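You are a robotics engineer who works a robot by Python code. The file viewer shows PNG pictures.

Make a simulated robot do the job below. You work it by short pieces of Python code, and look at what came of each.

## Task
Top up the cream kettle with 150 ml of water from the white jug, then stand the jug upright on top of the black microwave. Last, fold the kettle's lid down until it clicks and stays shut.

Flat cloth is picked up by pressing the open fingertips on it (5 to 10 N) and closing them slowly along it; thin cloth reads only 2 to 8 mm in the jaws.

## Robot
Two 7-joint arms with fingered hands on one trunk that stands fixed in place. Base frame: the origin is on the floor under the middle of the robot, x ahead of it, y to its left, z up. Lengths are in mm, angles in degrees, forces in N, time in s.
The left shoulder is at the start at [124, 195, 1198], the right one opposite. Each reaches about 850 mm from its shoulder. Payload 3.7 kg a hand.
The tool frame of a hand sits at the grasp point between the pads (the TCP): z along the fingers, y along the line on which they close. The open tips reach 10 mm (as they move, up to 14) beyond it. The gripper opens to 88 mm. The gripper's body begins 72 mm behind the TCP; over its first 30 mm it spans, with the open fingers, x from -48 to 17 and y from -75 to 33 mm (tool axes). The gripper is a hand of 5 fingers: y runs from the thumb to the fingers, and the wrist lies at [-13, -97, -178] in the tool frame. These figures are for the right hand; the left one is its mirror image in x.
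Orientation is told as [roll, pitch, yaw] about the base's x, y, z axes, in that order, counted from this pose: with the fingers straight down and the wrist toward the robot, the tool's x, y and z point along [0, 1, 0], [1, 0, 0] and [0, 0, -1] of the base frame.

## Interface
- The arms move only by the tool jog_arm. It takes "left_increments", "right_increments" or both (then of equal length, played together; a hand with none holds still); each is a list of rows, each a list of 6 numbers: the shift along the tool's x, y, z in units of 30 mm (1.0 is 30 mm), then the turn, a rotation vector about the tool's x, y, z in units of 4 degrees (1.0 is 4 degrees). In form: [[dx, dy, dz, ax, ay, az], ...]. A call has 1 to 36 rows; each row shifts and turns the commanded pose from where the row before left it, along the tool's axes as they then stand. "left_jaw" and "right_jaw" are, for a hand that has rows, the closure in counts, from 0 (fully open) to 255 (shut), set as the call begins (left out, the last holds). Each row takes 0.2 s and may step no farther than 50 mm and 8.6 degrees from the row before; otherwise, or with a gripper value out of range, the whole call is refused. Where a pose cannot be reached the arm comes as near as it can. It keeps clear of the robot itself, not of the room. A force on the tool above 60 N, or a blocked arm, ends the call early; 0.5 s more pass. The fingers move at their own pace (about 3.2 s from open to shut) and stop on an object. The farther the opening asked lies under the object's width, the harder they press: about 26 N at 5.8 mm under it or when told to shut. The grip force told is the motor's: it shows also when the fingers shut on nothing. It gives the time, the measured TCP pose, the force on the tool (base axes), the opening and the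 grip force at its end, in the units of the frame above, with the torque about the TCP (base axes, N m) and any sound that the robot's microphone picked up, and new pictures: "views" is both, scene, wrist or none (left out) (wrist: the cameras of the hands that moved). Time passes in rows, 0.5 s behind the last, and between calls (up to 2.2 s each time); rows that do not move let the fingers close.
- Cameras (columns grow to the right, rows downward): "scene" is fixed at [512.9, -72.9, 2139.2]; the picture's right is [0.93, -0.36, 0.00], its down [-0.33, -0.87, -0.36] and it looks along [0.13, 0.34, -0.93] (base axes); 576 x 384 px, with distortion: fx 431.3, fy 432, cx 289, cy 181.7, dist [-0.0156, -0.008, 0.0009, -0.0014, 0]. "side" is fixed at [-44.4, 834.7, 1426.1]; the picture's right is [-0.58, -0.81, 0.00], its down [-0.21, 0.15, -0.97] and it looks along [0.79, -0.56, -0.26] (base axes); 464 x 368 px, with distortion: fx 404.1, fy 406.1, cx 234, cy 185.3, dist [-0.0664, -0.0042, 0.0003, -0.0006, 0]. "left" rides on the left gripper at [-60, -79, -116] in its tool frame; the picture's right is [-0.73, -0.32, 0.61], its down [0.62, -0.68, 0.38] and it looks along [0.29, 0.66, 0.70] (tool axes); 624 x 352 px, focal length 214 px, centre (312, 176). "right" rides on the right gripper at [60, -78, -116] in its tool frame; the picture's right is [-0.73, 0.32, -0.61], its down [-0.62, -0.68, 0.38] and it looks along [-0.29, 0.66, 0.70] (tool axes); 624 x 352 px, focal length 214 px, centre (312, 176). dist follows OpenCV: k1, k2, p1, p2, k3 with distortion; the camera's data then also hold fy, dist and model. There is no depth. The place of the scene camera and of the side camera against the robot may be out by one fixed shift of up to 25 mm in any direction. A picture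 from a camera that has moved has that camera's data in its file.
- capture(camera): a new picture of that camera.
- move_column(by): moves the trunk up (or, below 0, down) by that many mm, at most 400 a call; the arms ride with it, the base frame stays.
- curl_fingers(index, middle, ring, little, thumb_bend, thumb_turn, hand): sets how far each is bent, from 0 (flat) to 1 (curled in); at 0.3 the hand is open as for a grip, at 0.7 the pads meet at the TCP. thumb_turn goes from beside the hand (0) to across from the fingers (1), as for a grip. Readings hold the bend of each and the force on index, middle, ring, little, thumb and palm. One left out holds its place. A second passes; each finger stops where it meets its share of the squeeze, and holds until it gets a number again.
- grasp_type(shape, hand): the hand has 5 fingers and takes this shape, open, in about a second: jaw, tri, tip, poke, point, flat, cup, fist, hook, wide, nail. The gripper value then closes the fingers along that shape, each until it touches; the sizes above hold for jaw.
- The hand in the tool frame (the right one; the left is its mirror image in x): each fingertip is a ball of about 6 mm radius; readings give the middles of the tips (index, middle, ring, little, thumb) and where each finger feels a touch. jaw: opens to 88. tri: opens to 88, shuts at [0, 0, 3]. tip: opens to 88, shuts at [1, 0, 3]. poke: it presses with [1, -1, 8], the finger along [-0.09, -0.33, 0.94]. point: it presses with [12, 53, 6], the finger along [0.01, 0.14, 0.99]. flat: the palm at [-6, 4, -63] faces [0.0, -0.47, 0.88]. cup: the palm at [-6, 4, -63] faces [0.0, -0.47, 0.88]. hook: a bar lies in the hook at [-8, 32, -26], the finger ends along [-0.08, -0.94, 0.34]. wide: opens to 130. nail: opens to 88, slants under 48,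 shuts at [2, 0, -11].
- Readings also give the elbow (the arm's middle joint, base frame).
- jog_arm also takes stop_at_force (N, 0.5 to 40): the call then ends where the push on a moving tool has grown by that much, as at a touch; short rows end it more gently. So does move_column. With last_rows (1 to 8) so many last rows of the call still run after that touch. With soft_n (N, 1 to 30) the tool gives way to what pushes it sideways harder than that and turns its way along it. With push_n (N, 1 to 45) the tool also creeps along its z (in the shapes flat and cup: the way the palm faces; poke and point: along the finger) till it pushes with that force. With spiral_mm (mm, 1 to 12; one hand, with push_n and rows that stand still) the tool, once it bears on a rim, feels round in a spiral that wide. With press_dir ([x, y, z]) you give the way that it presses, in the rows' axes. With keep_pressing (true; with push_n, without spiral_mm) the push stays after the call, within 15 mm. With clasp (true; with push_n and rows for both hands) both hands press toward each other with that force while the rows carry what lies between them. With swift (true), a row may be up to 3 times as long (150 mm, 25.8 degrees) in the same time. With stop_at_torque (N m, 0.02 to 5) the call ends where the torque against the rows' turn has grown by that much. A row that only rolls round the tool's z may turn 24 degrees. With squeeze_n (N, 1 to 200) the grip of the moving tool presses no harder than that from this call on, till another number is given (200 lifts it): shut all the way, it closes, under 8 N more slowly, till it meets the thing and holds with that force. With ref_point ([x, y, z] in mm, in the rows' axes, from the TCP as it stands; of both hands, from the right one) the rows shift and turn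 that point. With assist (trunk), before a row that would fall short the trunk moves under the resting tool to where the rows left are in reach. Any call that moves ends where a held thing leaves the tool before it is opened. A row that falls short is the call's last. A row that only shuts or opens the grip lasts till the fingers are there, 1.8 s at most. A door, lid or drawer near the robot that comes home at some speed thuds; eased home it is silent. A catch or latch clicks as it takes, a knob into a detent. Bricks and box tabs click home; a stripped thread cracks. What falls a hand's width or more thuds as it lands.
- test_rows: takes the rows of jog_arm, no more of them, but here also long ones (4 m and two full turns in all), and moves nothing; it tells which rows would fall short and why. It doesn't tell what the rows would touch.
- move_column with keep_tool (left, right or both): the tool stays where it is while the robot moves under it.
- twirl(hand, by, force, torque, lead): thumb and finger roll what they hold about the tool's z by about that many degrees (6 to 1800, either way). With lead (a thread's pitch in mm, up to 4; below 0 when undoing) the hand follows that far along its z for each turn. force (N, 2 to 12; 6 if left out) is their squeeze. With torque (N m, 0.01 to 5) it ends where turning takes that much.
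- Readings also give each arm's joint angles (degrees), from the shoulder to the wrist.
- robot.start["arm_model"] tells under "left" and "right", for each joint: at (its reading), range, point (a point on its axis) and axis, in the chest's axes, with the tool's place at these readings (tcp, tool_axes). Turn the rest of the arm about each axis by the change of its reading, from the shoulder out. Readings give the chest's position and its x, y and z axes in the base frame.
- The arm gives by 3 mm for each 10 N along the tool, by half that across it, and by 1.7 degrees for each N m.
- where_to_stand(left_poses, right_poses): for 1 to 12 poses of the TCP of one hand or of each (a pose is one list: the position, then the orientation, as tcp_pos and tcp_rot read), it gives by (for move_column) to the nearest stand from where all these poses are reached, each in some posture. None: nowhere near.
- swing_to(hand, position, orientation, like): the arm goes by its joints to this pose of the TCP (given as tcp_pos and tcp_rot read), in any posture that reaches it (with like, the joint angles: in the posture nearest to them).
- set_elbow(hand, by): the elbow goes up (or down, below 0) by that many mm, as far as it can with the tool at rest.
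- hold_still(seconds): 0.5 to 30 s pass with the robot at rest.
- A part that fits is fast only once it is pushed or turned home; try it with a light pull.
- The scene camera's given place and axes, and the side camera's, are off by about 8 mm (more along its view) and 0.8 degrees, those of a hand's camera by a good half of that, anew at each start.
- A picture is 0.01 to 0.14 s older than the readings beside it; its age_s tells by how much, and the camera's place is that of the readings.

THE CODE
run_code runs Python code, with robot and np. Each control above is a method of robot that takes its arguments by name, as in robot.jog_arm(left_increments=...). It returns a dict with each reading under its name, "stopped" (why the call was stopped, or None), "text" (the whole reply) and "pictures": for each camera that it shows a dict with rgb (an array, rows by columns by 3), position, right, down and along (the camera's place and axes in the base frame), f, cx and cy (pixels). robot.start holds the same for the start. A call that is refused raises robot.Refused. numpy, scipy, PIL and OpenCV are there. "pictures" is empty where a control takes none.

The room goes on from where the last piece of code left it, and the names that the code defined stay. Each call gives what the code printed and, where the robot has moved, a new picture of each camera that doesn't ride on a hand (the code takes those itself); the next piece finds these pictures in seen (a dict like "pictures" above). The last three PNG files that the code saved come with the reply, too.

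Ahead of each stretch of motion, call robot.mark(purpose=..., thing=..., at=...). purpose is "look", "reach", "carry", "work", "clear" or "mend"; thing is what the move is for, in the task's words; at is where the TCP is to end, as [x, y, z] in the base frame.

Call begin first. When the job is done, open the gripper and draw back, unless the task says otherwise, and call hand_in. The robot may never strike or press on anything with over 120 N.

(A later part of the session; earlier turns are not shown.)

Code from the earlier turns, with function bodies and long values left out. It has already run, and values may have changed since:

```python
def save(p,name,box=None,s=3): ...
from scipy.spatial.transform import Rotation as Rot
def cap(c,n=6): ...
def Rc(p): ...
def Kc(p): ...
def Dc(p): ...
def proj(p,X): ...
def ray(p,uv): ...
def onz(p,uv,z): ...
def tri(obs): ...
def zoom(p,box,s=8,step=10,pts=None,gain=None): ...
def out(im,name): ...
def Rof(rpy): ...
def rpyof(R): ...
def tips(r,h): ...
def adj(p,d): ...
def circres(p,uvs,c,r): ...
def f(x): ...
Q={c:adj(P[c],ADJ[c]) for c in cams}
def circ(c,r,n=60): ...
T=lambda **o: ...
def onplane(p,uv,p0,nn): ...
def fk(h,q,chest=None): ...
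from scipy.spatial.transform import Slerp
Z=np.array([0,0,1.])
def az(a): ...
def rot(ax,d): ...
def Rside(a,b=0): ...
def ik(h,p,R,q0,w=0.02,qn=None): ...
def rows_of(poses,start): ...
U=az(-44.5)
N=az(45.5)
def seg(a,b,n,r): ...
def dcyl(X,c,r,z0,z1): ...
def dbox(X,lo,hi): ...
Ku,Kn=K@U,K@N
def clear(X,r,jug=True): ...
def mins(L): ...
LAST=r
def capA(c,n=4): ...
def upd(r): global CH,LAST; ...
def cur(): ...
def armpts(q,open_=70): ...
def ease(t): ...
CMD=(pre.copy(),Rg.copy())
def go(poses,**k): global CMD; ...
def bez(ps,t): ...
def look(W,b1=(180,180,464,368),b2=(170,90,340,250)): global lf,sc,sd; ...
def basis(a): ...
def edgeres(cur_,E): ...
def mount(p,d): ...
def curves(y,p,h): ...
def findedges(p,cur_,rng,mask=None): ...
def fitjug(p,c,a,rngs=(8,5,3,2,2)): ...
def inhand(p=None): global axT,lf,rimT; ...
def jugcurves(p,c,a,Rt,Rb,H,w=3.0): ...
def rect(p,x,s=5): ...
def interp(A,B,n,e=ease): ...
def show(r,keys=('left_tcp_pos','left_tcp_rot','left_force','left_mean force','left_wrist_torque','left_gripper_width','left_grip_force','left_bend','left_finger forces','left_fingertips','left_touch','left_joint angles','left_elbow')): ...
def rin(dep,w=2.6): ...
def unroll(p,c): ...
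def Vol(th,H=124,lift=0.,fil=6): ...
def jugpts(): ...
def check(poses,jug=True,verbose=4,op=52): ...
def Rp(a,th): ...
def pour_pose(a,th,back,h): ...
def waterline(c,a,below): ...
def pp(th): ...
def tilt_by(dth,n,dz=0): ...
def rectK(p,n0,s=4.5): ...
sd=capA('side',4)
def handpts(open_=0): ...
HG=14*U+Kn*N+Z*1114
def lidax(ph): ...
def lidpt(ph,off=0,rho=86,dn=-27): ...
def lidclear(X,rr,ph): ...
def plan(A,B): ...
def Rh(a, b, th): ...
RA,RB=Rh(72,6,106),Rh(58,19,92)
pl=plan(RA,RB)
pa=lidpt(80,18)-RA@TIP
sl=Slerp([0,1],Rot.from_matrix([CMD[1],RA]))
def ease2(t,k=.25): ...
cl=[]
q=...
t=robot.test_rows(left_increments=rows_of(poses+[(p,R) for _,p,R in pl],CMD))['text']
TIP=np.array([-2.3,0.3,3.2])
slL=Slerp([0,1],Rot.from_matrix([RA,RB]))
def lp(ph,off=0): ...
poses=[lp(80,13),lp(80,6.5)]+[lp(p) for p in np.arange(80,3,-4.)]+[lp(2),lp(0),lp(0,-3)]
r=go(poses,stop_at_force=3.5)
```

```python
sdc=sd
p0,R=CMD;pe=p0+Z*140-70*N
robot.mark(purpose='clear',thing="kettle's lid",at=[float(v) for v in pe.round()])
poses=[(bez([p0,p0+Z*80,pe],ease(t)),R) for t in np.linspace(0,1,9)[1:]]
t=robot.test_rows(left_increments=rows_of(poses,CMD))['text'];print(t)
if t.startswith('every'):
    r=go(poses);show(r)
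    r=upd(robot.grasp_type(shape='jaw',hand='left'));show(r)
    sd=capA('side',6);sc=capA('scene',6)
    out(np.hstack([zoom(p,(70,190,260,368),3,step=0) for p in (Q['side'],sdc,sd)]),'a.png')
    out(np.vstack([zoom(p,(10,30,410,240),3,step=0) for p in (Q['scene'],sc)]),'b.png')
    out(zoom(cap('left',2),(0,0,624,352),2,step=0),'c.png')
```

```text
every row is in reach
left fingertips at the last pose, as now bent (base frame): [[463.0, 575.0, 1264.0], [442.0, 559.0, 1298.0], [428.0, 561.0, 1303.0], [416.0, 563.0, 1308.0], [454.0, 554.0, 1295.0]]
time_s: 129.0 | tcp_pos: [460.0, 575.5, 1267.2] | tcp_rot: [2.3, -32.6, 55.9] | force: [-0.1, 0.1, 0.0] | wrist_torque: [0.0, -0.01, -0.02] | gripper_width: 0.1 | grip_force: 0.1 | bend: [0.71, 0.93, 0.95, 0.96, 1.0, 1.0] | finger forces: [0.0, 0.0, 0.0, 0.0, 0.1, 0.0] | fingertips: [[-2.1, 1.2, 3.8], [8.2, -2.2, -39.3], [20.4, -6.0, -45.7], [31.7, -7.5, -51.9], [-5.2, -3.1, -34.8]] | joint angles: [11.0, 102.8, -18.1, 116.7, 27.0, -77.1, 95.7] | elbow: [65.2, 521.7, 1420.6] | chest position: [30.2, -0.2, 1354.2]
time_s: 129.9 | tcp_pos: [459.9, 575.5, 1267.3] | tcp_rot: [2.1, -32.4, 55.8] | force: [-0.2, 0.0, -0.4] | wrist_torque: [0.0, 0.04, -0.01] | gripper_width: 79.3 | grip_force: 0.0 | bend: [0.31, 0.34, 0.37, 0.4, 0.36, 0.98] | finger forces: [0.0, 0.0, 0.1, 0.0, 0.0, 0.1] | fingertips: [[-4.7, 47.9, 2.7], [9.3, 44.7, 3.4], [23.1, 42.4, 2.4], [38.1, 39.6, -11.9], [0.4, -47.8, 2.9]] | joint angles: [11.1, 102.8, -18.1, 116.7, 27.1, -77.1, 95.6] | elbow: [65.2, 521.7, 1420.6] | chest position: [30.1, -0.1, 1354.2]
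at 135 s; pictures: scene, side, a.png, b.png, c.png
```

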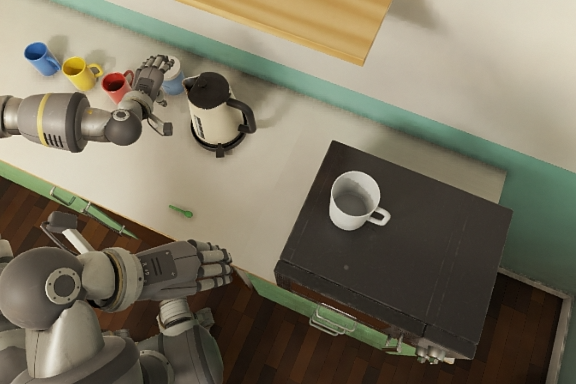

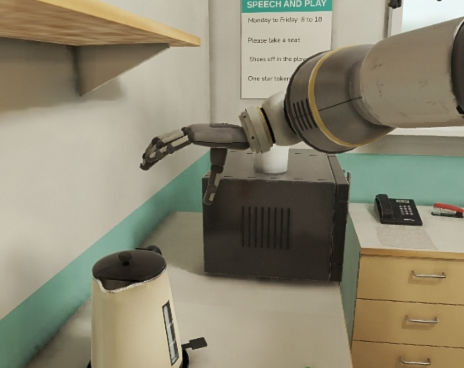

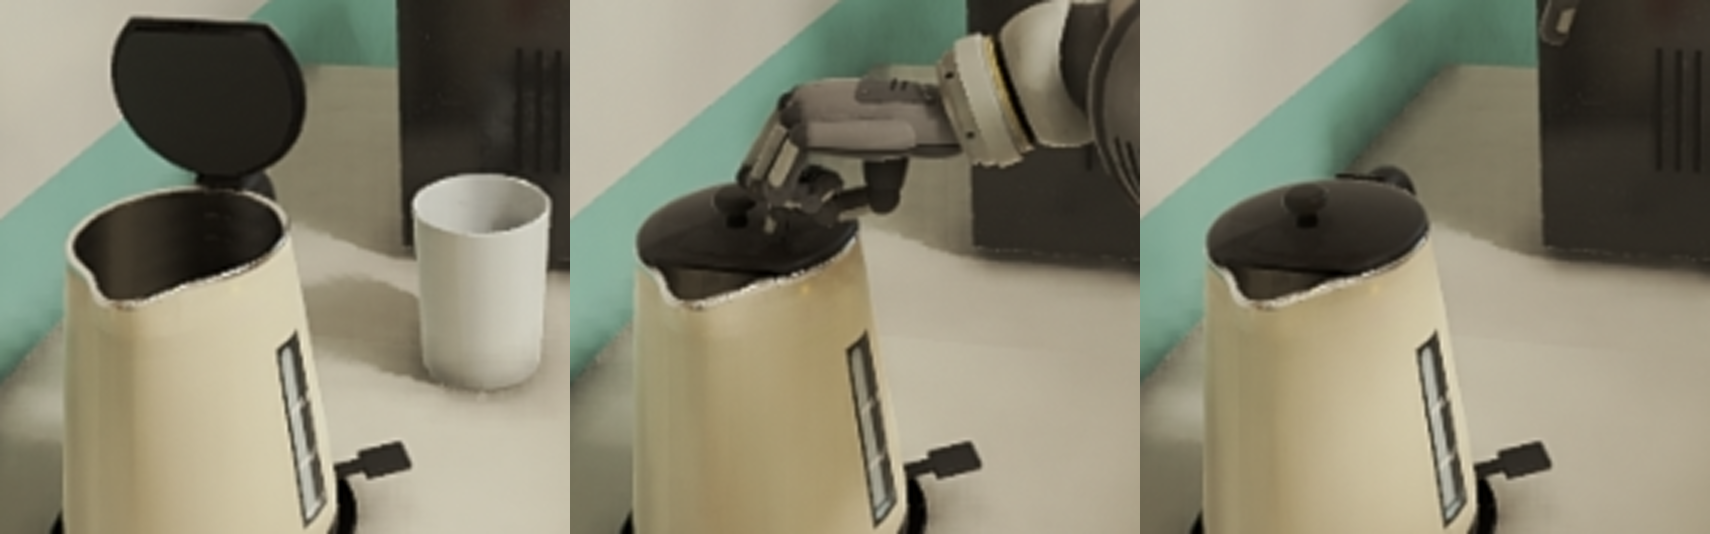

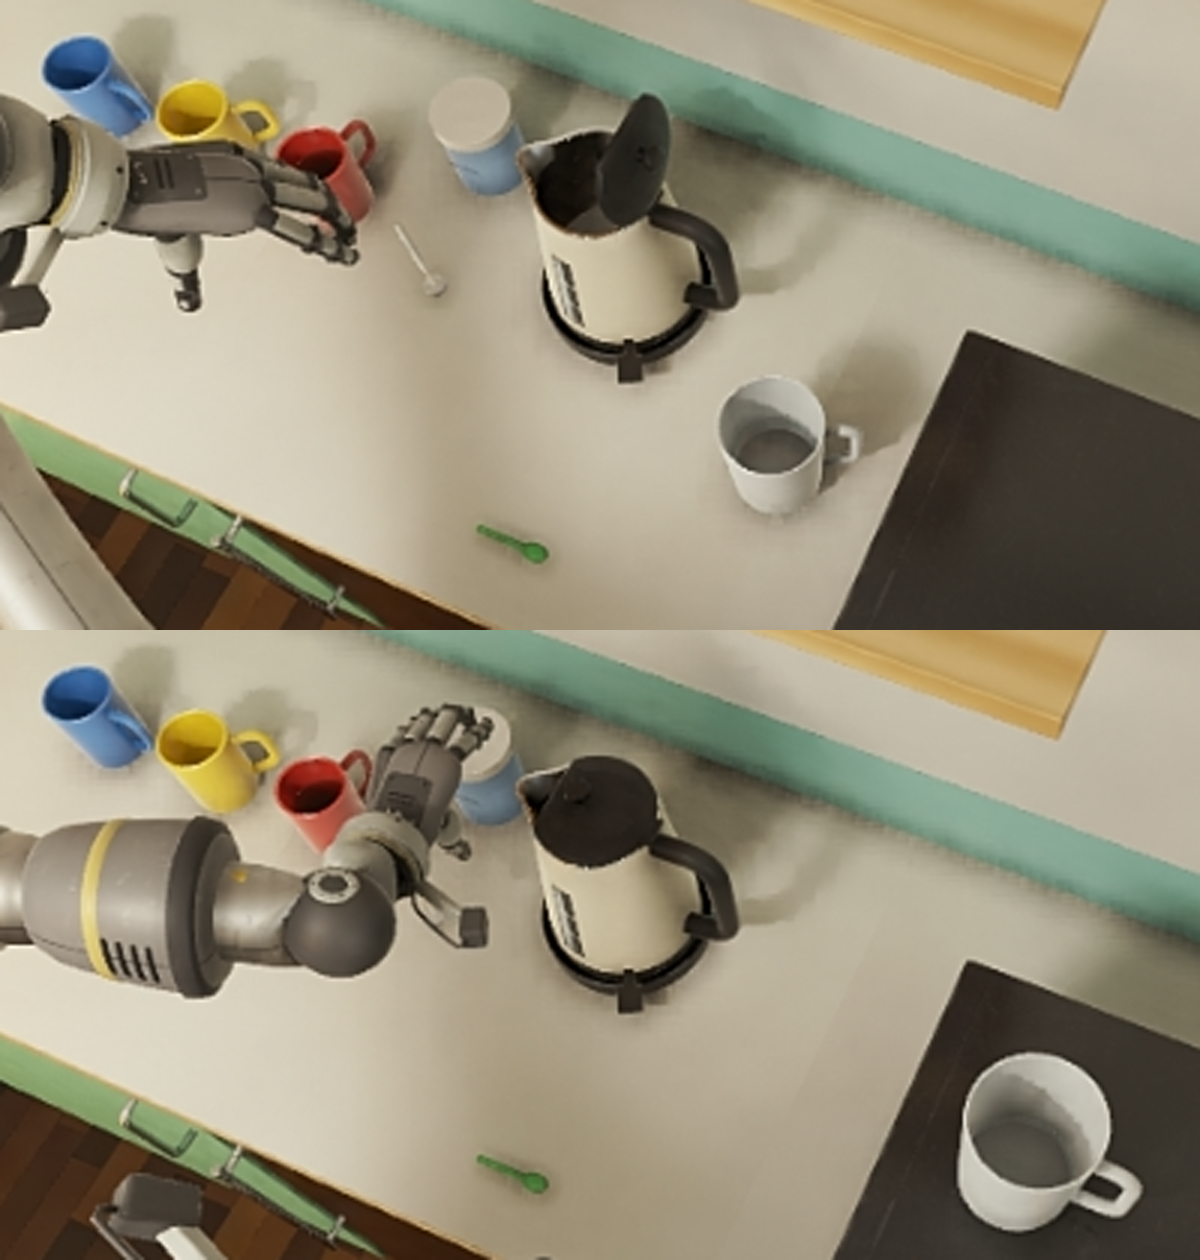

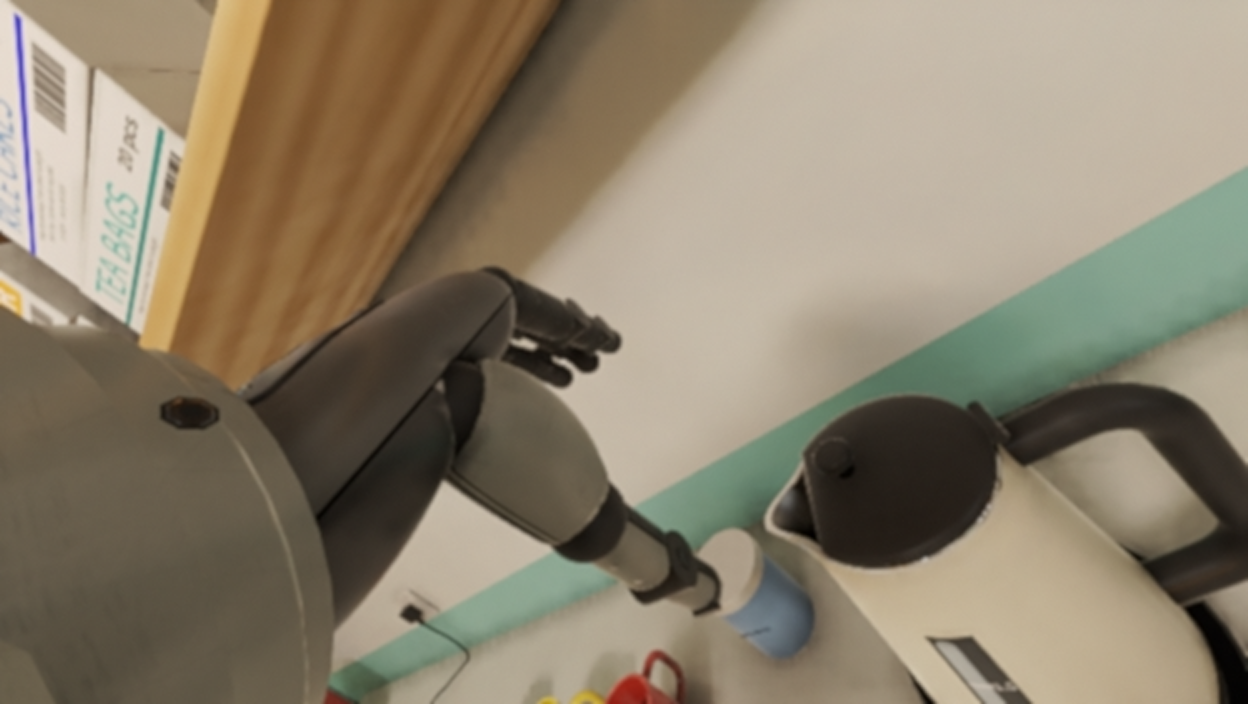

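Request:
hand_in()

```text
Handed in.
```

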